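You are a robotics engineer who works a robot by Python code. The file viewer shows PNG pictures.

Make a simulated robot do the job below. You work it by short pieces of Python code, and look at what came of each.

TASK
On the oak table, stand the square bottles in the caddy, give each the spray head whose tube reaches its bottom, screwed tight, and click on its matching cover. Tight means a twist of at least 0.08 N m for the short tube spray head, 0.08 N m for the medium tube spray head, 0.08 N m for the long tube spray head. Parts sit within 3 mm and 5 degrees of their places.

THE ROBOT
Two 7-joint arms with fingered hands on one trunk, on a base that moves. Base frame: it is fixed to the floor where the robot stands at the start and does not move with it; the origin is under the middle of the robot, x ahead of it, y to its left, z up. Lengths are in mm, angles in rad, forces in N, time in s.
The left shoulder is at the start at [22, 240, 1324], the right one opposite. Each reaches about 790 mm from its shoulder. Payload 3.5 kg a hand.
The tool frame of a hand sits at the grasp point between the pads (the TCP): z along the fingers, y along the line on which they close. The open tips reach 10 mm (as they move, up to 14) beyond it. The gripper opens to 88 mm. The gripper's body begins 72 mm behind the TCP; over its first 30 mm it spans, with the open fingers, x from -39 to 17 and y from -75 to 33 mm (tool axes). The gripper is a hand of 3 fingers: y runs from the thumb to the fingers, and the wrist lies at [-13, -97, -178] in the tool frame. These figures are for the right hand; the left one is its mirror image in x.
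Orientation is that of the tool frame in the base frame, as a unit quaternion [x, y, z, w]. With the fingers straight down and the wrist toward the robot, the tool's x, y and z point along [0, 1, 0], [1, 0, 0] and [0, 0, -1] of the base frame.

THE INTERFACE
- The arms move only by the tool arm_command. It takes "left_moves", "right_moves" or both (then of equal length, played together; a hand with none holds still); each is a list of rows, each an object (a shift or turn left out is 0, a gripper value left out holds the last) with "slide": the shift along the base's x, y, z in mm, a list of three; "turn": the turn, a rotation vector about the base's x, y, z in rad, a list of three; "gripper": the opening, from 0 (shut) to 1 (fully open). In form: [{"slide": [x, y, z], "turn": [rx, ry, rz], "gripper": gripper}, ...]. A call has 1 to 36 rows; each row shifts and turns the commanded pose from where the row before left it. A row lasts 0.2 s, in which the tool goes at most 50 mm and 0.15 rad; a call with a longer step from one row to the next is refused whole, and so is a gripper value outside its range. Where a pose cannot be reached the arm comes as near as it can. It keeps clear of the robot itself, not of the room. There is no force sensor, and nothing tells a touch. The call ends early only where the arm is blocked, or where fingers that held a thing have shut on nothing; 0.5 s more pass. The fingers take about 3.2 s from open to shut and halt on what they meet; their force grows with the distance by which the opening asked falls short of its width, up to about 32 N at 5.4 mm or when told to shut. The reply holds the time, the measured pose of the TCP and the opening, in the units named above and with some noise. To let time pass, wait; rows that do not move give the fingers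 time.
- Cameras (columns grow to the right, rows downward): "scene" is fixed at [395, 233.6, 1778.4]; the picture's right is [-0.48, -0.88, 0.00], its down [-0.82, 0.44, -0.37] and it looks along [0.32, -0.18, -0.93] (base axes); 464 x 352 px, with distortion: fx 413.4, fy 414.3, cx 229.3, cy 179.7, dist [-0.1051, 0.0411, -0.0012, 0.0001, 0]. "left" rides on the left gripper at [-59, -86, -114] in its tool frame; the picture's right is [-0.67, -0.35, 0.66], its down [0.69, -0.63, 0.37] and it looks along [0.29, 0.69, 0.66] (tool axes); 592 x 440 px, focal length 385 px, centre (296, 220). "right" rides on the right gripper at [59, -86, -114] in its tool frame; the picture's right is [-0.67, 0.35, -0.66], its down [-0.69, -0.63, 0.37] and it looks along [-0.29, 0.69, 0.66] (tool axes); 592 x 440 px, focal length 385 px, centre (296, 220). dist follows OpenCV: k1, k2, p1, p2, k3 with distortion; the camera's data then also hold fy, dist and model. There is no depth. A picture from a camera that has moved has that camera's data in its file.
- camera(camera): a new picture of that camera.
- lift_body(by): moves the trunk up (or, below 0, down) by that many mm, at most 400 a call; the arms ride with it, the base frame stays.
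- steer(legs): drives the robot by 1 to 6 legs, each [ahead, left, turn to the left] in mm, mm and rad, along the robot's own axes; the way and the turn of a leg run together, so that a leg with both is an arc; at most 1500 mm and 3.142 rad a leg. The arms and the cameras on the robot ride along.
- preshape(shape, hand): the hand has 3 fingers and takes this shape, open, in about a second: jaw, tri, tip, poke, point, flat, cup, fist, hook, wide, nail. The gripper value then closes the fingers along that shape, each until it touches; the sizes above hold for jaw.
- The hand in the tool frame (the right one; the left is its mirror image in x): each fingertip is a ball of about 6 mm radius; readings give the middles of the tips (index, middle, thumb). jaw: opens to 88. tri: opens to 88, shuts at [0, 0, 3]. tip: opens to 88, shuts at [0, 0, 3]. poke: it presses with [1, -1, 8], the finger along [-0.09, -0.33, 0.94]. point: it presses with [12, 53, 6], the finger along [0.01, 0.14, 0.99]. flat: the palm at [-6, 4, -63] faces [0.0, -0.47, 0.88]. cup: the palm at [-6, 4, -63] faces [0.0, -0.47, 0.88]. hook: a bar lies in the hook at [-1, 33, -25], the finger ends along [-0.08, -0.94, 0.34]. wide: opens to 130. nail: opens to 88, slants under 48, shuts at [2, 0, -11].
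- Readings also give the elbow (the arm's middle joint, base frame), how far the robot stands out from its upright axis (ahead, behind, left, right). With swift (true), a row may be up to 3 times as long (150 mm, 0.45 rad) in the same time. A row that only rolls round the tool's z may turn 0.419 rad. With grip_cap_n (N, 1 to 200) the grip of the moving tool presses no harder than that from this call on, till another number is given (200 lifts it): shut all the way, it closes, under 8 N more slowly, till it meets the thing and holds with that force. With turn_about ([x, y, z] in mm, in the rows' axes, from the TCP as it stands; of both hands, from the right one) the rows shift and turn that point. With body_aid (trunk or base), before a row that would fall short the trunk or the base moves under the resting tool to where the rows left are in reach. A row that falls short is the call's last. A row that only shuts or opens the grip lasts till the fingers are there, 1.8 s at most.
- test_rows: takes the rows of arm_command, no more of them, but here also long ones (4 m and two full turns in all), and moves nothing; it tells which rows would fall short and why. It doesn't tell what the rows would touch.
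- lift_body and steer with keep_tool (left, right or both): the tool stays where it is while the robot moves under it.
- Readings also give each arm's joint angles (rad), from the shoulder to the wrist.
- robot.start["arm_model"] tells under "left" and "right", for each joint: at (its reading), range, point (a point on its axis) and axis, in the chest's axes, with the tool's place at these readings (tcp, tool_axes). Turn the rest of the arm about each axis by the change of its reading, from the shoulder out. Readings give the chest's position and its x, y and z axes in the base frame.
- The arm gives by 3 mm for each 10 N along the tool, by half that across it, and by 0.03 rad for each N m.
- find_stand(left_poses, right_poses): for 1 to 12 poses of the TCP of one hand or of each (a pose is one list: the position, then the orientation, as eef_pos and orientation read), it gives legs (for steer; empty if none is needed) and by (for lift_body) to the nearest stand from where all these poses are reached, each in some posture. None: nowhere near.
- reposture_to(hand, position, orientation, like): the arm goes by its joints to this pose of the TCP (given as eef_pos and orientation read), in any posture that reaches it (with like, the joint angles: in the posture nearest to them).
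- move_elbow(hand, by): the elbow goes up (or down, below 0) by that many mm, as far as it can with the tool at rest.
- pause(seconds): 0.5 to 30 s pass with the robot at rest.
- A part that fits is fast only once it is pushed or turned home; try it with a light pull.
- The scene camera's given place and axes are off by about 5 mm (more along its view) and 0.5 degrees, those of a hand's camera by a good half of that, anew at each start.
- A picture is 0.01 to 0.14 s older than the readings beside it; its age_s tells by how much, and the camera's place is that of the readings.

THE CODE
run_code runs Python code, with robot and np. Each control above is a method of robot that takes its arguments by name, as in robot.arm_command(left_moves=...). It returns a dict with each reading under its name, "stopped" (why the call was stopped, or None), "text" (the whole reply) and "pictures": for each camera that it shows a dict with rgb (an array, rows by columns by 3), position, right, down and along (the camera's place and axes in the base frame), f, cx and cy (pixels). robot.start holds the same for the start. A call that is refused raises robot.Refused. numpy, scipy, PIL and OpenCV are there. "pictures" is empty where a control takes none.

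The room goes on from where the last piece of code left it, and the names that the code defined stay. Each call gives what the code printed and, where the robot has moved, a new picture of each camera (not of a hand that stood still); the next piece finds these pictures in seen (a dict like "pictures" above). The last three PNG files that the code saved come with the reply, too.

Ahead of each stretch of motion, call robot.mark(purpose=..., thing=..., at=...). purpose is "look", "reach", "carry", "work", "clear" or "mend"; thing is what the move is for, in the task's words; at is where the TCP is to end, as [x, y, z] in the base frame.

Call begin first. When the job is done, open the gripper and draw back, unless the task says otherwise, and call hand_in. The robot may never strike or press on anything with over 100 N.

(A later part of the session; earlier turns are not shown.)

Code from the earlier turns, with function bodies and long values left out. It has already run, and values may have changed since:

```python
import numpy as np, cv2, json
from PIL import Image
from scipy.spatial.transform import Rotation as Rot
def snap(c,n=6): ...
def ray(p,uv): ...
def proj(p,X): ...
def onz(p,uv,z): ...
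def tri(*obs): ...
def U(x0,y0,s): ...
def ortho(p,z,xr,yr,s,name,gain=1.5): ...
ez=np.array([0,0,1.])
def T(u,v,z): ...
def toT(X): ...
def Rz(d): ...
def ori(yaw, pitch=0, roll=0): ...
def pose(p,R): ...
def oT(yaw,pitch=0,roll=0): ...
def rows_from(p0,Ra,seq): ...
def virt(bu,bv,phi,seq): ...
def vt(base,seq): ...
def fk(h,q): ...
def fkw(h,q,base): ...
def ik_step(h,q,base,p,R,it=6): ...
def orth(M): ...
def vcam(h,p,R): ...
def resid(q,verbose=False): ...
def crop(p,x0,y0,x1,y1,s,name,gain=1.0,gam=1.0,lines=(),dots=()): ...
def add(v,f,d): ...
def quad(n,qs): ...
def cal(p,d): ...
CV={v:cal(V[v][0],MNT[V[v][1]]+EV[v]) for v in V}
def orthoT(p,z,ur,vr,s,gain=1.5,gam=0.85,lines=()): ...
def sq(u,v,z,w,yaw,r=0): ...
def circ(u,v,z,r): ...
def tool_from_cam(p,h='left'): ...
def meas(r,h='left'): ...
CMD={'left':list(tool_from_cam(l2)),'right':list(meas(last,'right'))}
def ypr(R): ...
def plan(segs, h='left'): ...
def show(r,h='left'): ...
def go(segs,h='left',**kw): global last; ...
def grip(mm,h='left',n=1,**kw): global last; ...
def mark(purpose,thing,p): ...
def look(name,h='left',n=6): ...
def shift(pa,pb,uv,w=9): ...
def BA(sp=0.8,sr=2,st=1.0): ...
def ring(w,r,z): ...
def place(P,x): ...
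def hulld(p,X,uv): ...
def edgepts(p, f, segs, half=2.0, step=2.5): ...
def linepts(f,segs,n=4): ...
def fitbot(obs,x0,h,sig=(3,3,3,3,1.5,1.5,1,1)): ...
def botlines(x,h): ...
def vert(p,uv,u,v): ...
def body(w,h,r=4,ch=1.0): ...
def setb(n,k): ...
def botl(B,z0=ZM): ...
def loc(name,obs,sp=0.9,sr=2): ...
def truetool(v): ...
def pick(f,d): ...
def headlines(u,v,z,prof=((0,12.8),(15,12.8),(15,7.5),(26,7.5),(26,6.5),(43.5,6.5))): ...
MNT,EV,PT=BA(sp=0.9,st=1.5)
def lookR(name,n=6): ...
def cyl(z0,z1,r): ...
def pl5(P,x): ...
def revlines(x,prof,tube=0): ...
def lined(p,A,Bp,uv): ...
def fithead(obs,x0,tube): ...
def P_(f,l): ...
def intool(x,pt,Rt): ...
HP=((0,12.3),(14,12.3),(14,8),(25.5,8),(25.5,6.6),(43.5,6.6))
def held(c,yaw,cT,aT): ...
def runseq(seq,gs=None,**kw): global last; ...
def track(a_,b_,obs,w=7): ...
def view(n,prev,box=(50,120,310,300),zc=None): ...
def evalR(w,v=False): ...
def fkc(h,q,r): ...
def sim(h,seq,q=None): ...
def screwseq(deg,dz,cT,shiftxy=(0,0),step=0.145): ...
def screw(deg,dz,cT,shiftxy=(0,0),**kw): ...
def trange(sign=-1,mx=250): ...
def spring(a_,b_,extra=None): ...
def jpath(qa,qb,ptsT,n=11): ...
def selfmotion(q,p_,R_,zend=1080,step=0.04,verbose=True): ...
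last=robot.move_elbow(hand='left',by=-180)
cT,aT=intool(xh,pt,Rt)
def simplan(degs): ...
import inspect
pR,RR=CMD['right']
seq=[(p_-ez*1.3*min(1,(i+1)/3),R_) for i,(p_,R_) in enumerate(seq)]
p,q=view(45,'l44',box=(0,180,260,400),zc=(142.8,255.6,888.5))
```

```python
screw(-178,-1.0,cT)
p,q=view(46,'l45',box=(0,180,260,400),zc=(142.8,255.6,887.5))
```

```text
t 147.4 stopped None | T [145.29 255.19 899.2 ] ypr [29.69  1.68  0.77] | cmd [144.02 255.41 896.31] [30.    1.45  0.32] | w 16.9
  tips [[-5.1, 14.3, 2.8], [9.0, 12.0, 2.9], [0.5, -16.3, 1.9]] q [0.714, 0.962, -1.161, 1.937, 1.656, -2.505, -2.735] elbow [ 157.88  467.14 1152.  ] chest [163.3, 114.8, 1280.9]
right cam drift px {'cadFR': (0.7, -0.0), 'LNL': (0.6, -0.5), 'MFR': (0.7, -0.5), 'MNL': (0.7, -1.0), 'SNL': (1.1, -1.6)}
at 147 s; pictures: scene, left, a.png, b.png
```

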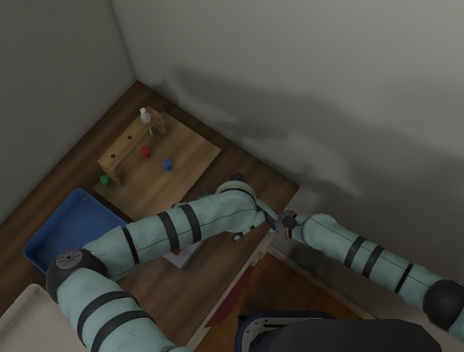

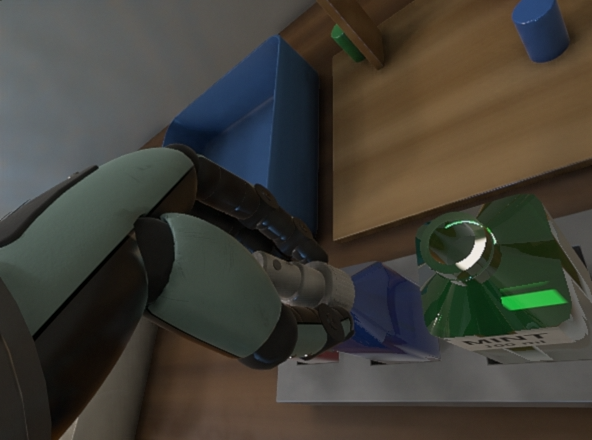

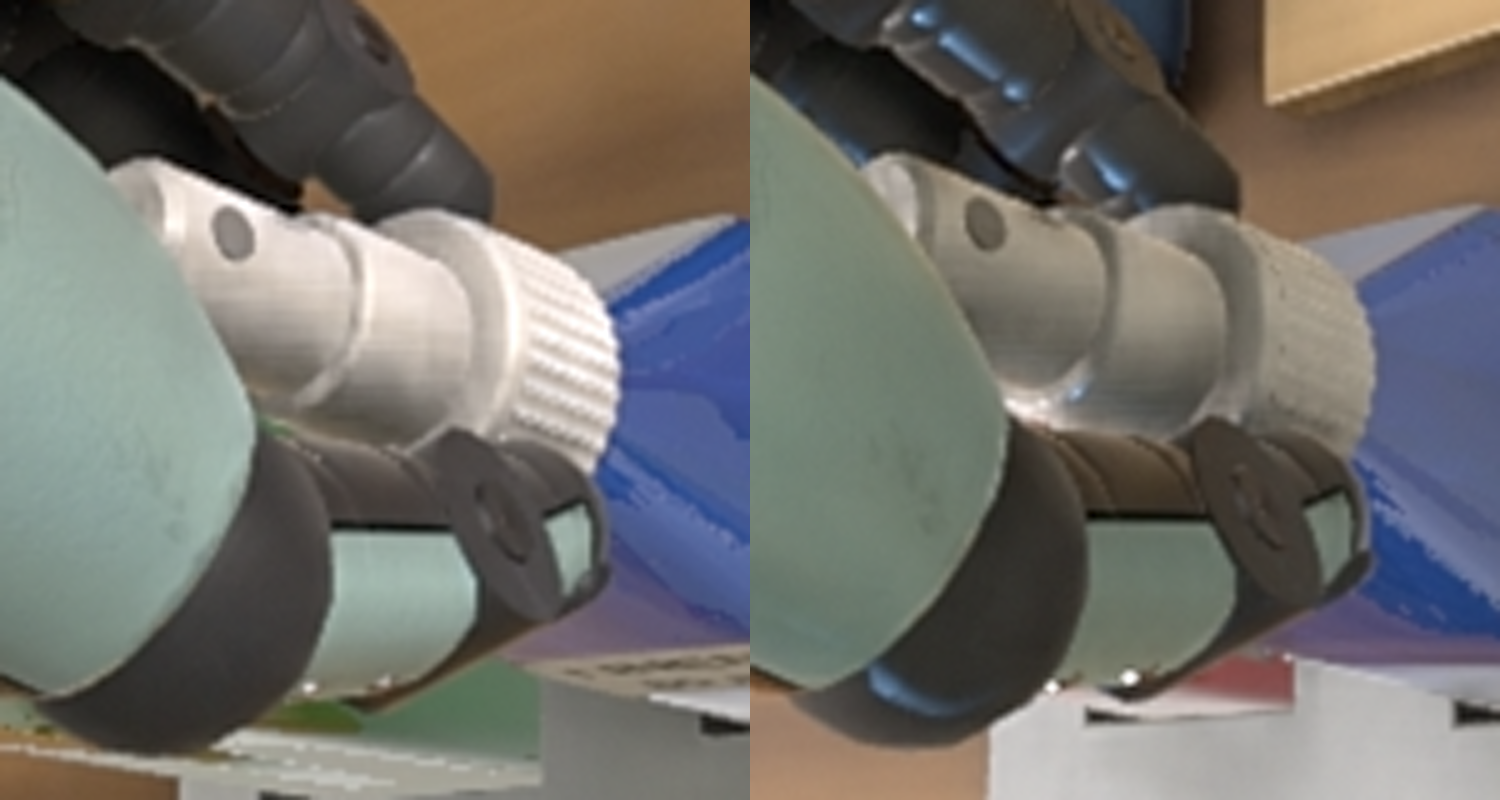

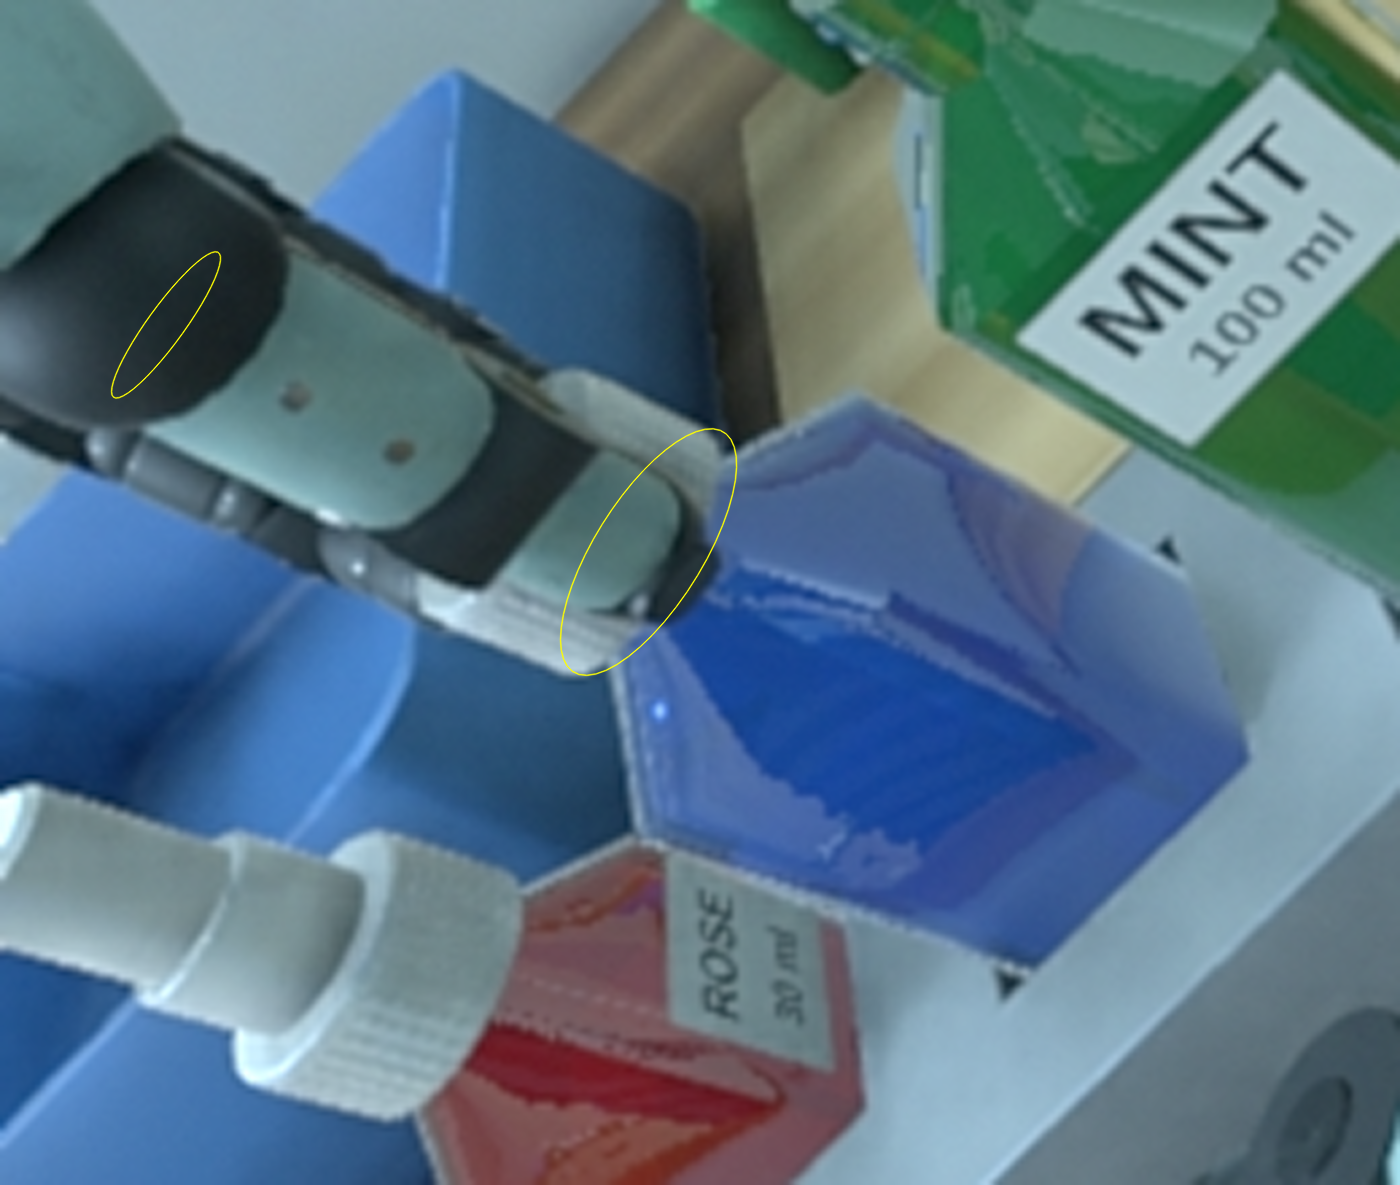

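```python
Image.fromarray(np.hstack([crop(CV[k],60,230,160,330,8,None,2.0,0.8,lines=revlines([142.8,255.6,890,0,0],(HP[0],))) for k in('r44','r46')])).save('a.png')
print(HP)
print(sorted(CV.keys()))
```

```text
((0, 12.3), (14, 12.3), (14, 8), (25.5, 8), (25.5, 6.6), (43.5, 6.6))
['l0', 'l10', 'l11', 'l12', 'l13', 'l14', 'l15', 'l16', 'l17', 'l18', 'l19', 'l2', 'l20', 'l21', 'l22', 'l23', 'l24', 'l25', 'l27', 'l28', 'l29', 'l3', 'l30', 'l31', 'l32', 'l33', 'l34', 'l35', 'l36', 'l37', 'l38', 'l39', 'l4', 'l40', 'l41', 'l42', 'l43', 'l44', 'l45', 'l46', 'l5', 'l6', 'l7', 'l8', 'l9', 'r0', 'r1', 'r11', 'r12', 'r14', 'r16', 'r18', 'r19', 'r2', 'r20', 'r21', 'r22', 'r23', 'r24', 'r25', 'r26', 'r27', 'r28', 'r29', 'r3', 'r31', 'r33', 'r34', 'r35', 'r36', 'r37', 'r38', 'r39', 'r4', 'r40', 'r42', 'r43', 'r44', 'r45', 'r46', 'r5', 'r6', 'r7', 'r8', 'r9', 'sc0']
at 147 s; pictures: a.png
```

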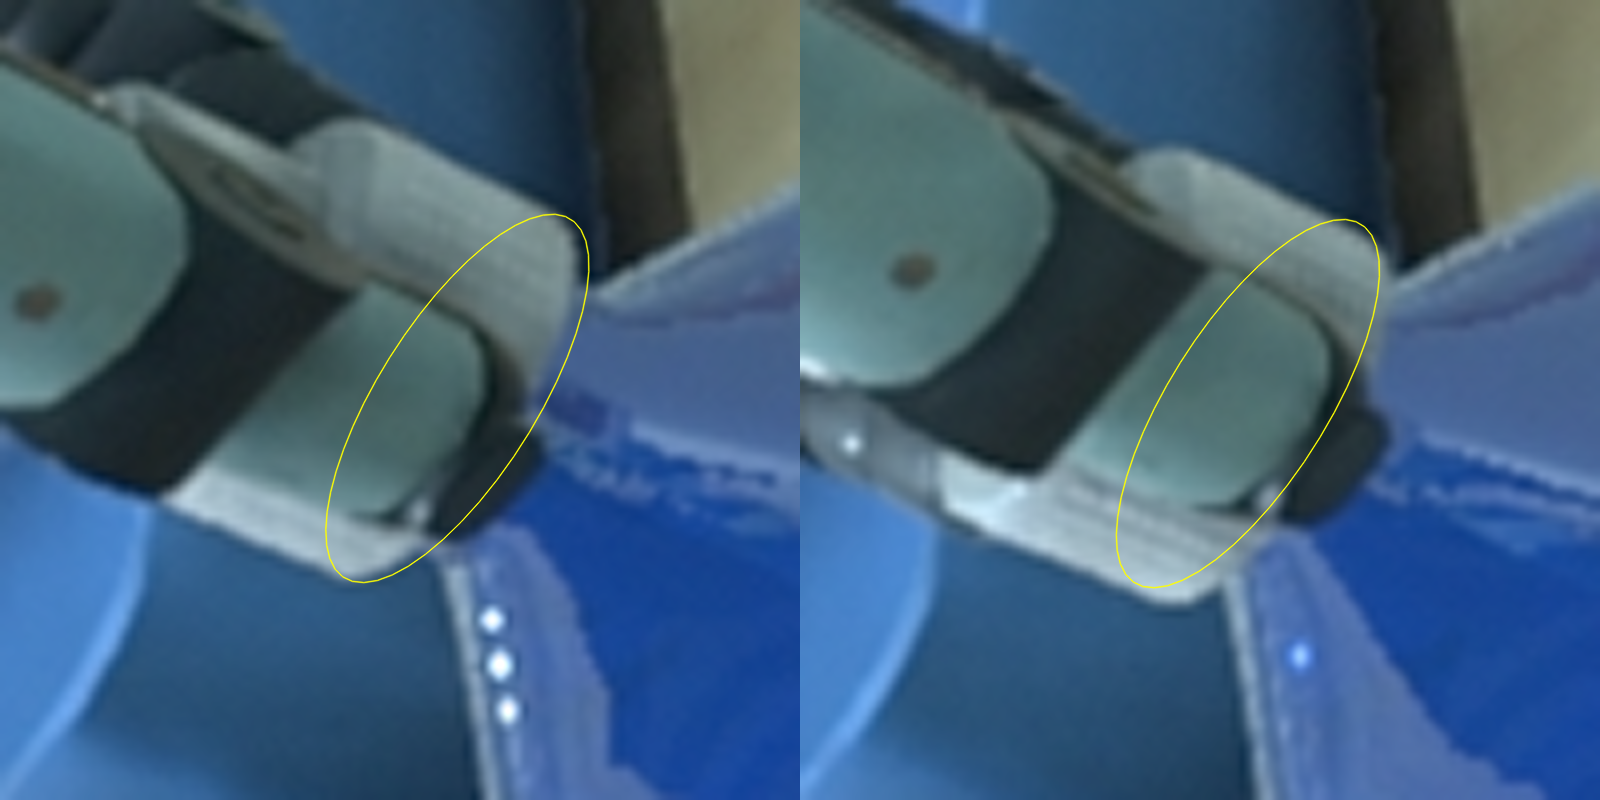

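```python
def rewind(deg,c1,cT1,yaw1,step=0.145):
    p0,Ra=CMD['left'];c0=p0+Ra@cT
    n=int(np.ceil(abs(np.radians(deg))/step))+1
    w=np.ones(n);w[0]=w[-1]=0.5;s=np.cumsum(w)/w.sum()
    dR=Rot.from_matrix((Rz(deg)@Ra).T@oT(yaw1)).as_rotvec()
    seq=[]
    for x in s:
        R=Rz(deg*x)@Ra@Rot.from_rotvec(dR*x).as_matrix()
        seq.append((c0+(c1-c0)*x-R@(cT+(cT1-cT)*x),R))
    return seq
p0,Ra=CMD['left']
mark('work','medium tube spray head',T(142.8,255.6,899.5))
runseq([(p0+ez*2,Ra),(p0+ez*3,Ra),(p0+ez*3,Ra)],[31,31,31])
cT1=np.array([1.7,-1.0,11.3])
seq=rewind(220,T(142.8,255.6,888.2),cT1,-110)
rs=sim('left',seq);print(rs[-1],max(o[0][5] for o in rs))
runseq(seq);cT=cT1
p,q=view(47,'l46',box=(0,180,260,400),zc=(142.8,255.6,888.5))
```

```text
t 148.5 stopped None | T [144.66 255.48 902.7 ] ypr [29.91  1.54  0.84] | cmd [144.02 255.41 899.31] [30.    1.45  0.32] | w 28.3
  tips [[-5.6, 20.9, 4.3], [9.0, 21.2, 2.3], [0.2, -22.1, 3.5]] q [0.724, 0.969, -1.164, 1.944, 1.672, -2.512, -2.723] elbow [ 159.9   466.51 1156.9 ] chest [163.5, 115.0, 1280.9]
(array([ 0.56,  1.42, -1.14,  1.88,  1.8 , -0.48, -0.51]), array([ 173.52,  579.47, 1238.58]), array([ 185.96,  341.93, 1077.35])) -0.4783877633124234
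t 154.7 stopped None | T [141.  257.1 903.2] ypr [-110.37    0.34   -0.13] | cmd [140.86 255.24 899.5 ] [-110.   -0.    0.] | w 28.5
  tips [[-5.6, 20.9, 4.3], [8.4, 22.1, 3.9], [0.2, -22.1, 3.5]] q [0.592, 1.443, -1.185, 1.899, 1.831, -0.457, -0.539] elbow [ 173.84  578.83 1247.  ] chest [161.5, 116.2, 1279.6]
right cam drift px {'cadFR': (1.8, -0.7), 'LNL': (1.8, -0.8), 'MFR': (1.5, -0.4), 'MNL': (1.7, -0.9), 'SNL': (2.1, -1.6)}
at 155 s; pictures: scene, left, a.png, b.png
```

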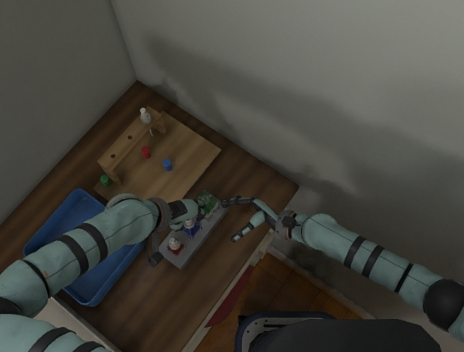

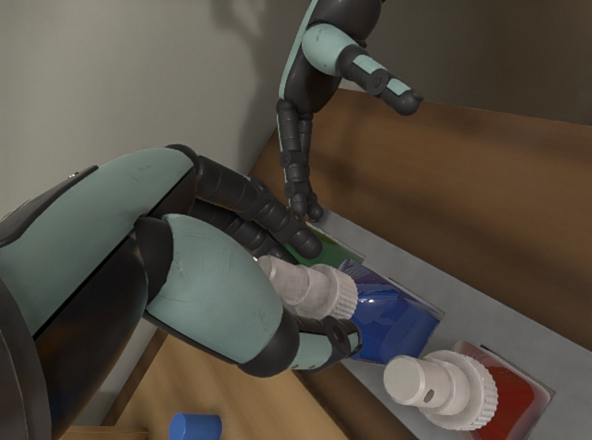

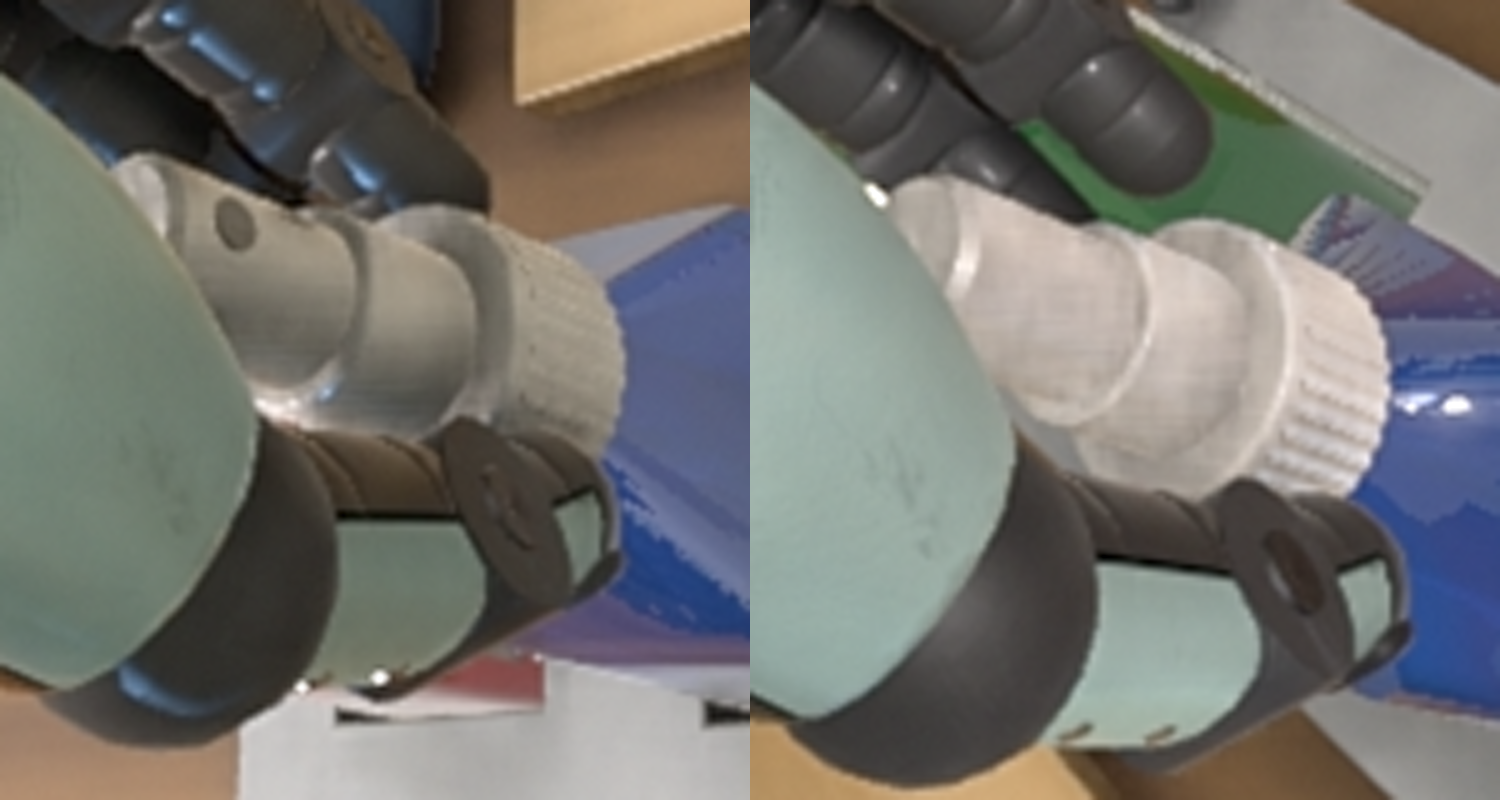

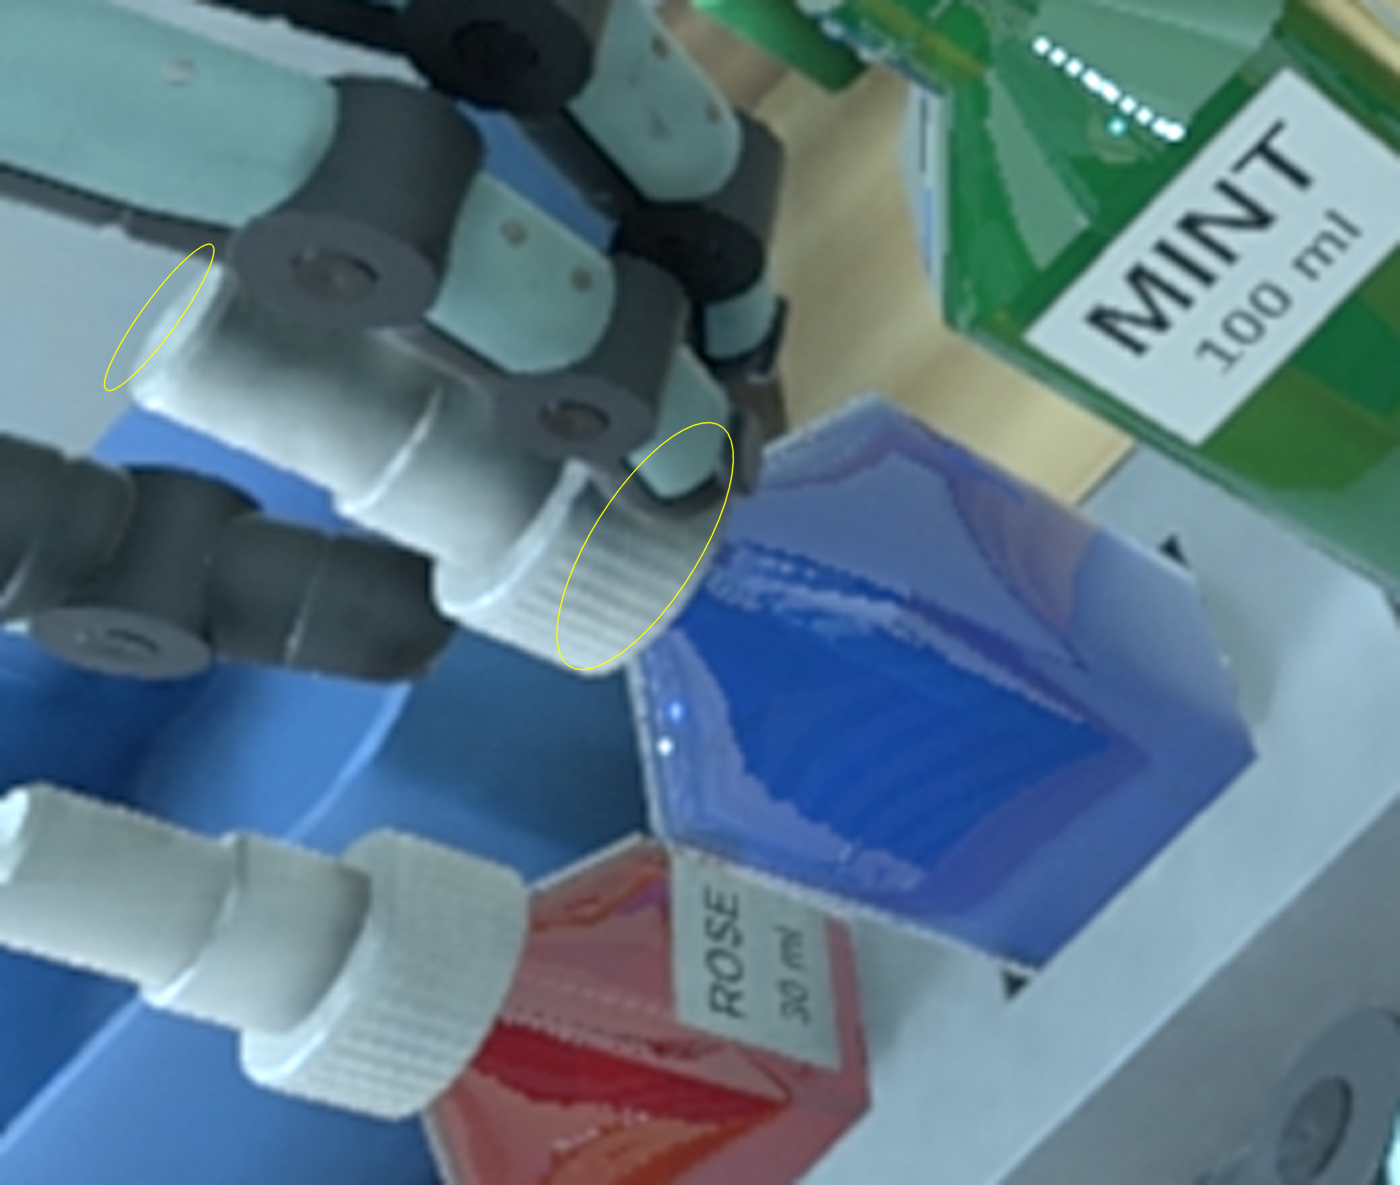

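```python
p=CV['l47']
crop(p,160,180,592,440,3.5,'a.png',1.8,0.85,dots=[np.array(list(PT.values()))],lines=revlines([142.8,255.6,887.3,0,0],HP))
for k,v in PT.items():
    uv=proj(p,v)[0] if np.ndim(proj(p,v))>1 else proj(p,v)
    if 0<uv[0]<592 and 0<uv[1]<440: print(k,uv)
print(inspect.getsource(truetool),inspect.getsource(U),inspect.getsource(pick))
```

```text
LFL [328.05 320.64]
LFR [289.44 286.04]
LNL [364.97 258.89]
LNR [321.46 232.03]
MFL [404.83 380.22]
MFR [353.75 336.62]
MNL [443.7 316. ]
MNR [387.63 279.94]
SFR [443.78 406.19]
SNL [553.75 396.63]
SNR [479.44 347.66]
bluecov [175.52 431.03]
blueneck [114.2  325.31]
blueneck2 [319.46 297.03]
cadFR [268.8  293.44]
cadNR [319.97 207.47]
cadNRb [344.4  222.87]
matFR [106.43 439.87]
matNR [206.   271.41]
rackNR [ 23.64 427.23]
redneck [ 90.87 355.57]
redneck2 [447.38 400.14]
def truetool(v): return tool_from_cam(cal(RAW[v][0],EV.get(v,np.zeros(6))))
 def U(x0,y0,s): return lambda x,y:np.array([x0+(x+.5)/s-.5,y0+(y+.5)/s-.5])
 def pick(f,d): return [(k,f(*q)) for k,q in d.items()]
at 155 s; pictures: a.png
```

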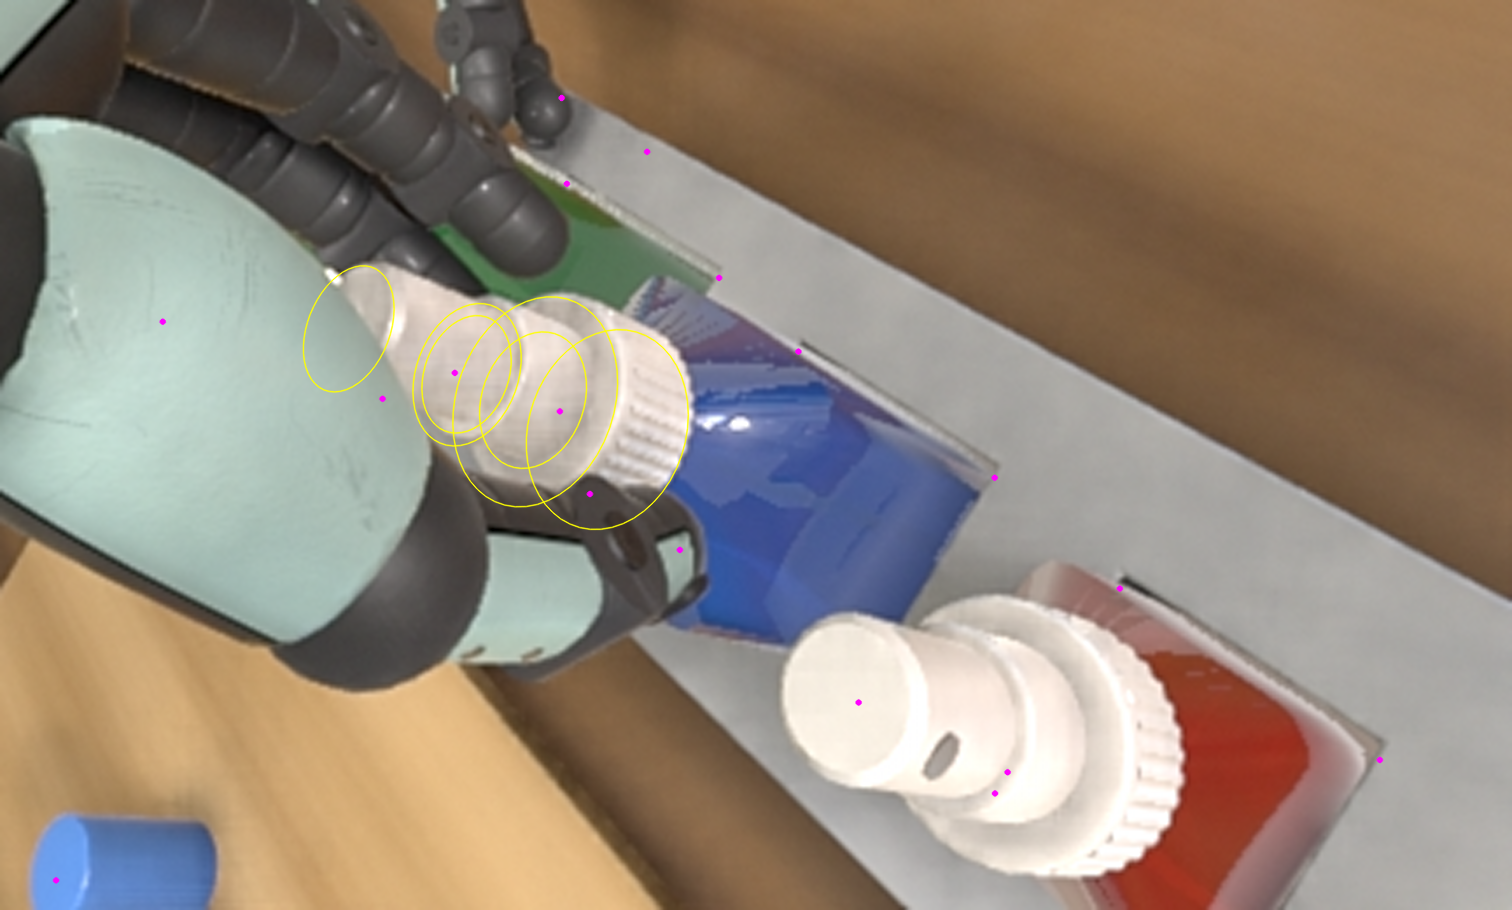

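```python
f=U(160,180,3.5)
p=loc('l47',pick(f,{'LNL':(722,269),'MNR':(804,341),'MNL':(1000,465),'SNR':(1124,574),'SNL':(1386,743),'bluecov':(60,872)}),sp=1.5,sr=4)
g=U(0,180,1400/260);q=CV['r47']
obs=[('collar',p,[f(*a) for a in[(560,293),(610,309),(660,338),(688,380),(693,420),(683,460),(668,487)]]),
('act',p,[f(*a) for a in[(376,263),(420,277),(460,293),(415,412)]]),
('collar',q,[g(*a) for a in[(440,605),(500,636),(560,664),(595,675),(650,640),(700,582)]]),
('act',q,[g(*a) for a in[(135,400),(200,432),(300,478),(150,345),(190,290)]])]
x=fithead(obs,[142.8,255.6,887.3],68)
pt,Rt=truetool('l47');print(toT(pt),ypr(Rt),intool(x,pt,Rt))
```

```text
l47 loc [-0.92  1.61 -0.28  0.31  0.56  0.84] rms 0.2
head u v z tu tv rc ra L [143.05 256.28 886.66   0.3    0.82  11.82   6.68  68.  ] sd [0.29 0.22 0.09 0.45 0.52 0.18 0.09 0.6 ] rms 0.44
[142.12 256.97 902.72] [-110.4     0.31   -0.14] (array([ 1.15,  0.24, 16.06]), array([-0.01, -0.01,  1.  ]))
at 155 s; pictures: none, as the robot has not moved
```

```python
CMD['left']=[pt,CMD['left'][1]]
R=CMD['left'][1];c=T(143.0,256.1,886.7)
go([dict(p=c-R@cT,n=3)])
grip(0,grip_cap_n=14)
p,q=view(48,'l47',box=(0,180,260,400),zc=(143.0,256.2,886.7))
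```

```text
t 155.7 stopped None | T [141.52 255.86 896.7 ] ypr [-109.8     0.34   -0.13] | cmd [141.06 255.74 898.  ] [-110.   -0.    0.] | w 28.5
  tips [[-5.6, 20.9, 4.3], [8.4, 22.1, 3.9], [0.2, -22.1, 3.5]] q [0.588, 1.429, -1.192, 1.89, 1.806, -0.445, -0.524] elbow [ 172.09  577.22 1242.4 ] chest [161.2, 116.0, 1279.6]
t 157.0 stopped None | T [141.61 255.82 896.7 ] ypr [-109.8     0.34   -0.02] | cmd [141.06 255.74 898.  ] [-110.   -0.    0.] | w 16.3
  tips [[-5.7, 13.3, 3.1], [8.7, 15.5, 2.8], [0.2, -14.7, 2.1]] q [0.588, 1.429, -1.192, 1.89, 1.806, -0.445, -0.524] elbow [ 172.09  577.22 1242.4 ] chest [161.3, 116.1, 1279.6]
right cam drift px {'cadFR': (1.1, -0.4), 'LNL': (1.0, -0.4), 'MFR': (1.0, -0.4), 'MNL': (1.1, -1.3), 'SNL': (1.4, -1.4)}
at 157 s; pictures: scene, left, a.png, b.png
```

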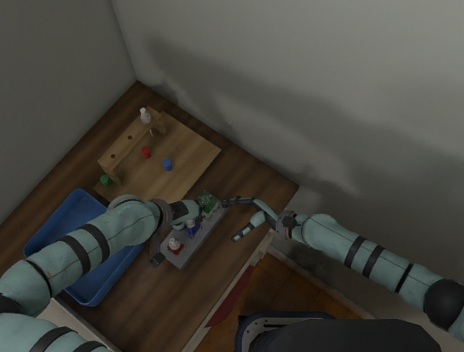

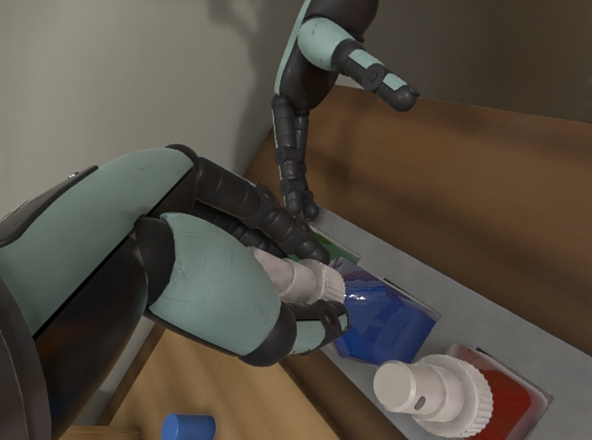

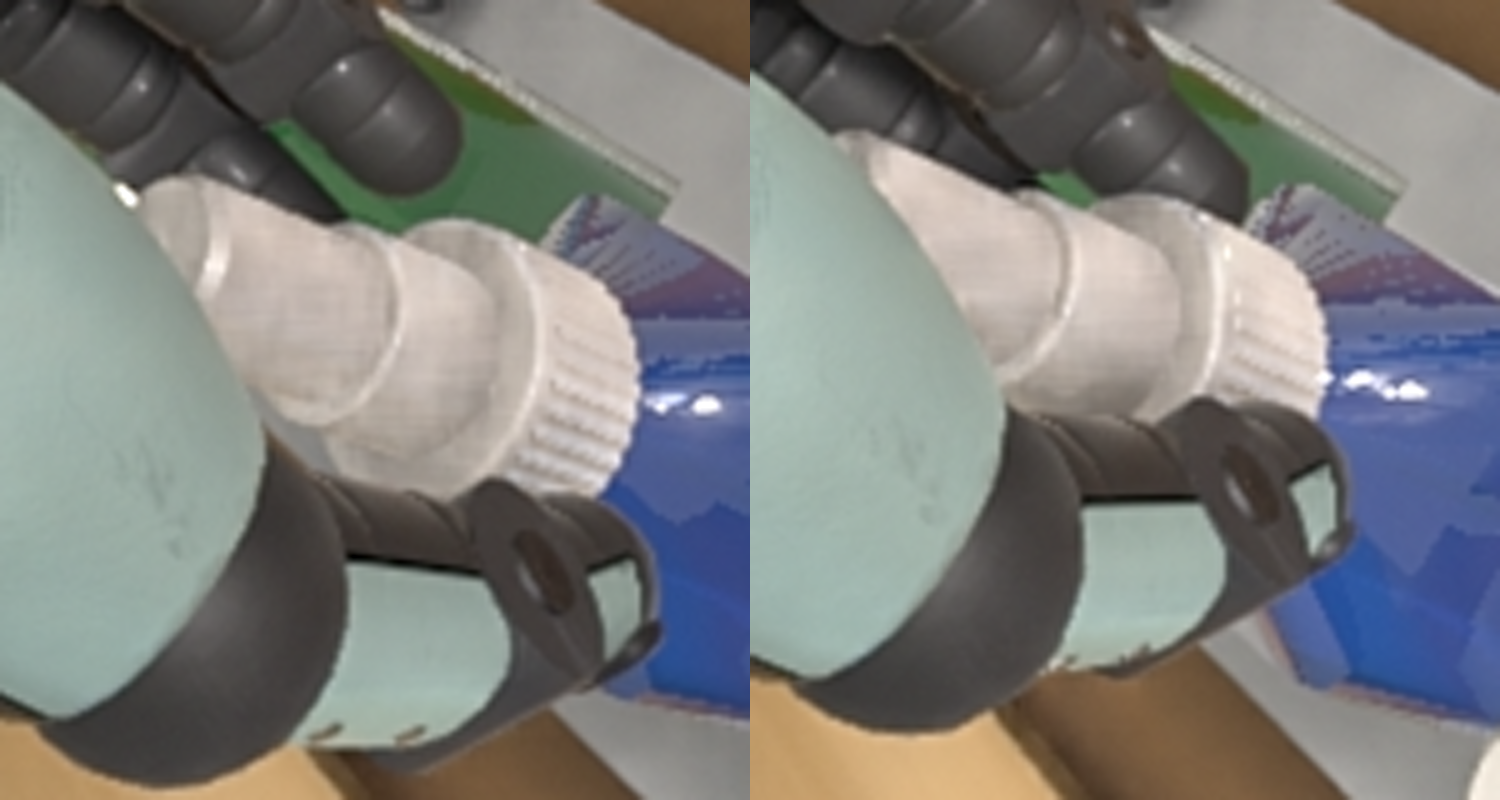

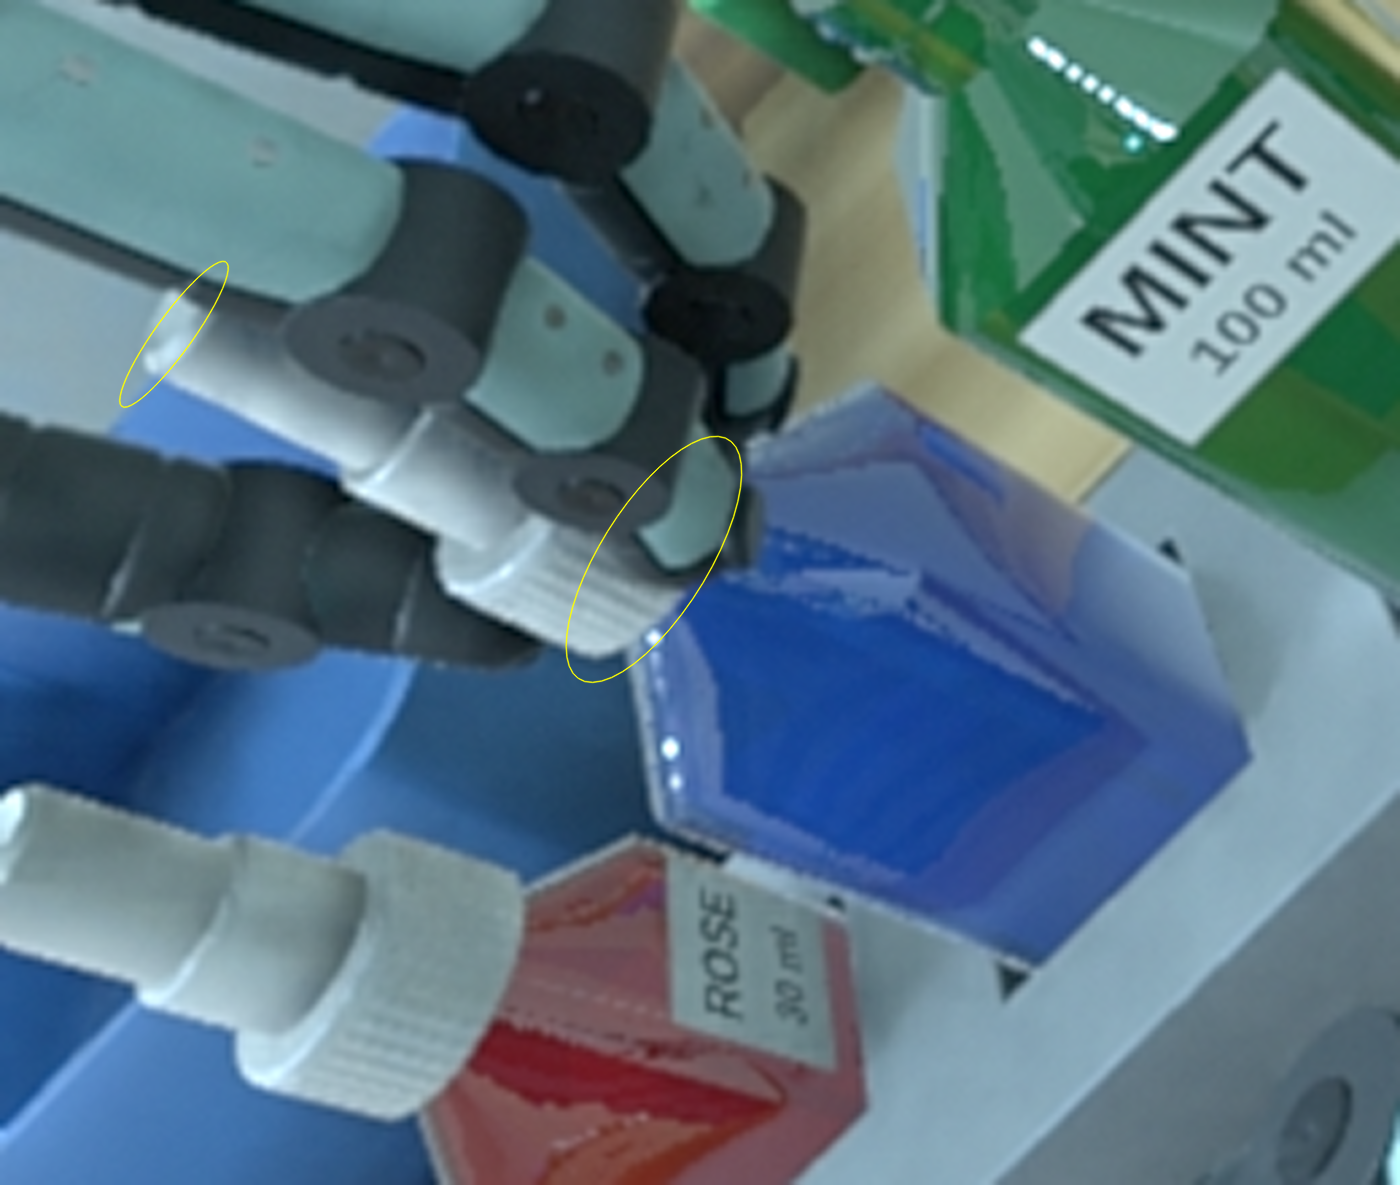

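```python
p=CV['l48']
crop(p,160,180,592,440,3.5,'a.png',1.8,0.85,dots=[np.array([PT[k] for k in('LNL','MNR','MNL','SNR','SNL','bluecov')])])
```

```text
at 157 s; pictures: a.png
```

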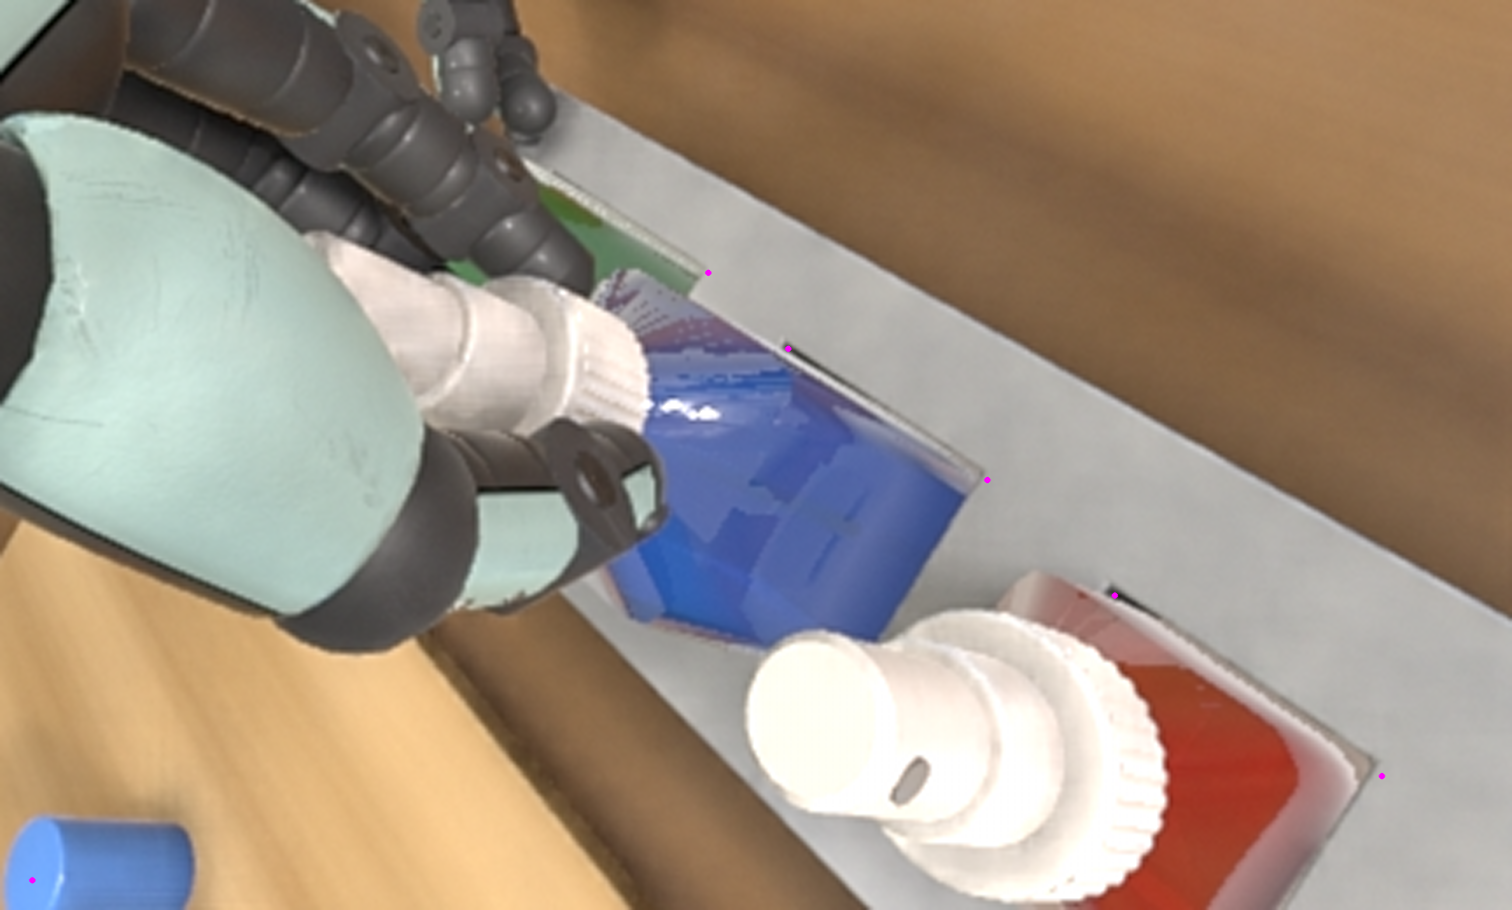

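```python
p=loc('l48',pick(f,{'LNL':(706,268),'MNR':(787,341),'MNL':(985,470),'SNR':(1112,584),'SNL':(1377,761),'bluecov':(36,876)}),sp=1.5,sr=4)
q=CV['r48']
obs=[('collar',p,[f(*a) for a in[(520,276),(570,291),(615,317),(642,350),(650,390),(645,420)]]),
('act',p,[f(*a) for a in[(325,232),(370,252),(420,274)]]),
('collar',q,[g(*a) for a in[(443,590),(500,619),(560,647),(597,658),(650,630)]]),
('act',q,[g(*a) for a in[(143,368),(200,400),(300,449),(160,315)]])]
x=fithead(obs,[142.8,255.6,887.3],68)
pt,Rt=truetool('l48');print(toT(pt),ypr(Rt),intool(x,pt,Rt))
```

```text
l48 loc [-0.01  0.74 -0.98  0.26  0.45  4.12] rms 0.15
head u v z tu tv rc ra L [142.02 254.   887.98   2.64   0.13  11.67   6.58  68.  ] sd [0.26 0.21 0.19 0.43 0.46 0.17 0.14 0.6 ] rms 0.43
[140.63 255.8  897.36] [-110.06    0.18   -0.08] (array([1.94, 1.19, 9.38]), array([-0.02, -0.05,  1.  ]))
at 157 s; pictures: none, as the robot has not moved
```

```python
cT=np.array([1.9,0.9,9.8]);CMD['left']=[pt,CMD['left'][1]]
def screwto(deg,c1,nfast=4,**kw):
    p0,Ra=CMD['left'];d=c1-(p0+Ra@cT)
    seq=screwseq(deg,d[2],cT);dxy=d*[1,1,0]
    seq=[(p_+dxy*min(1,(i+1)/nfast),R_) for i,(p_,R_) in enumerate(seq)]
    runseq(seq,**kw)
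print(toT(pt+CMD['left'][1]@cT))
screwto(-100,T(143,256.1,885.8))
p,q=view(49,'l48',box=(0,180,260,400),zc=(143.0,256.2,886))
```

```text
[142.11 254.31 887.56]
t 160.2 stopped None | T [143.73 256.81 895.6 ] ypr [150.     0.47   0.34] | cmd [144.73 257.3  895.6 ] [150.  -0.   0.] | w 16.4
  tips [[-5.2, 13.2, 2.7], [8.7, 15.5, 2.8], [-1.3, -14.3, 1.5]] q [0.86, 1.031, -1.189, 1.386, 2.485, -1.918, -1.658] elbow [ 174.49  456.19 1190.6 ] chest [162.4, 114.4, 1280.0]
right cam drift px {'cadFR': (1.1, 0.3), 'LNL': (0.7, -0.0), 'MFR': (1.0, -0.9), 'MNL': (0.8, -0.9), 'SNL': (1.1, -1.2)}
at 160 s; pictures: scene, left, a.png, b.png
```

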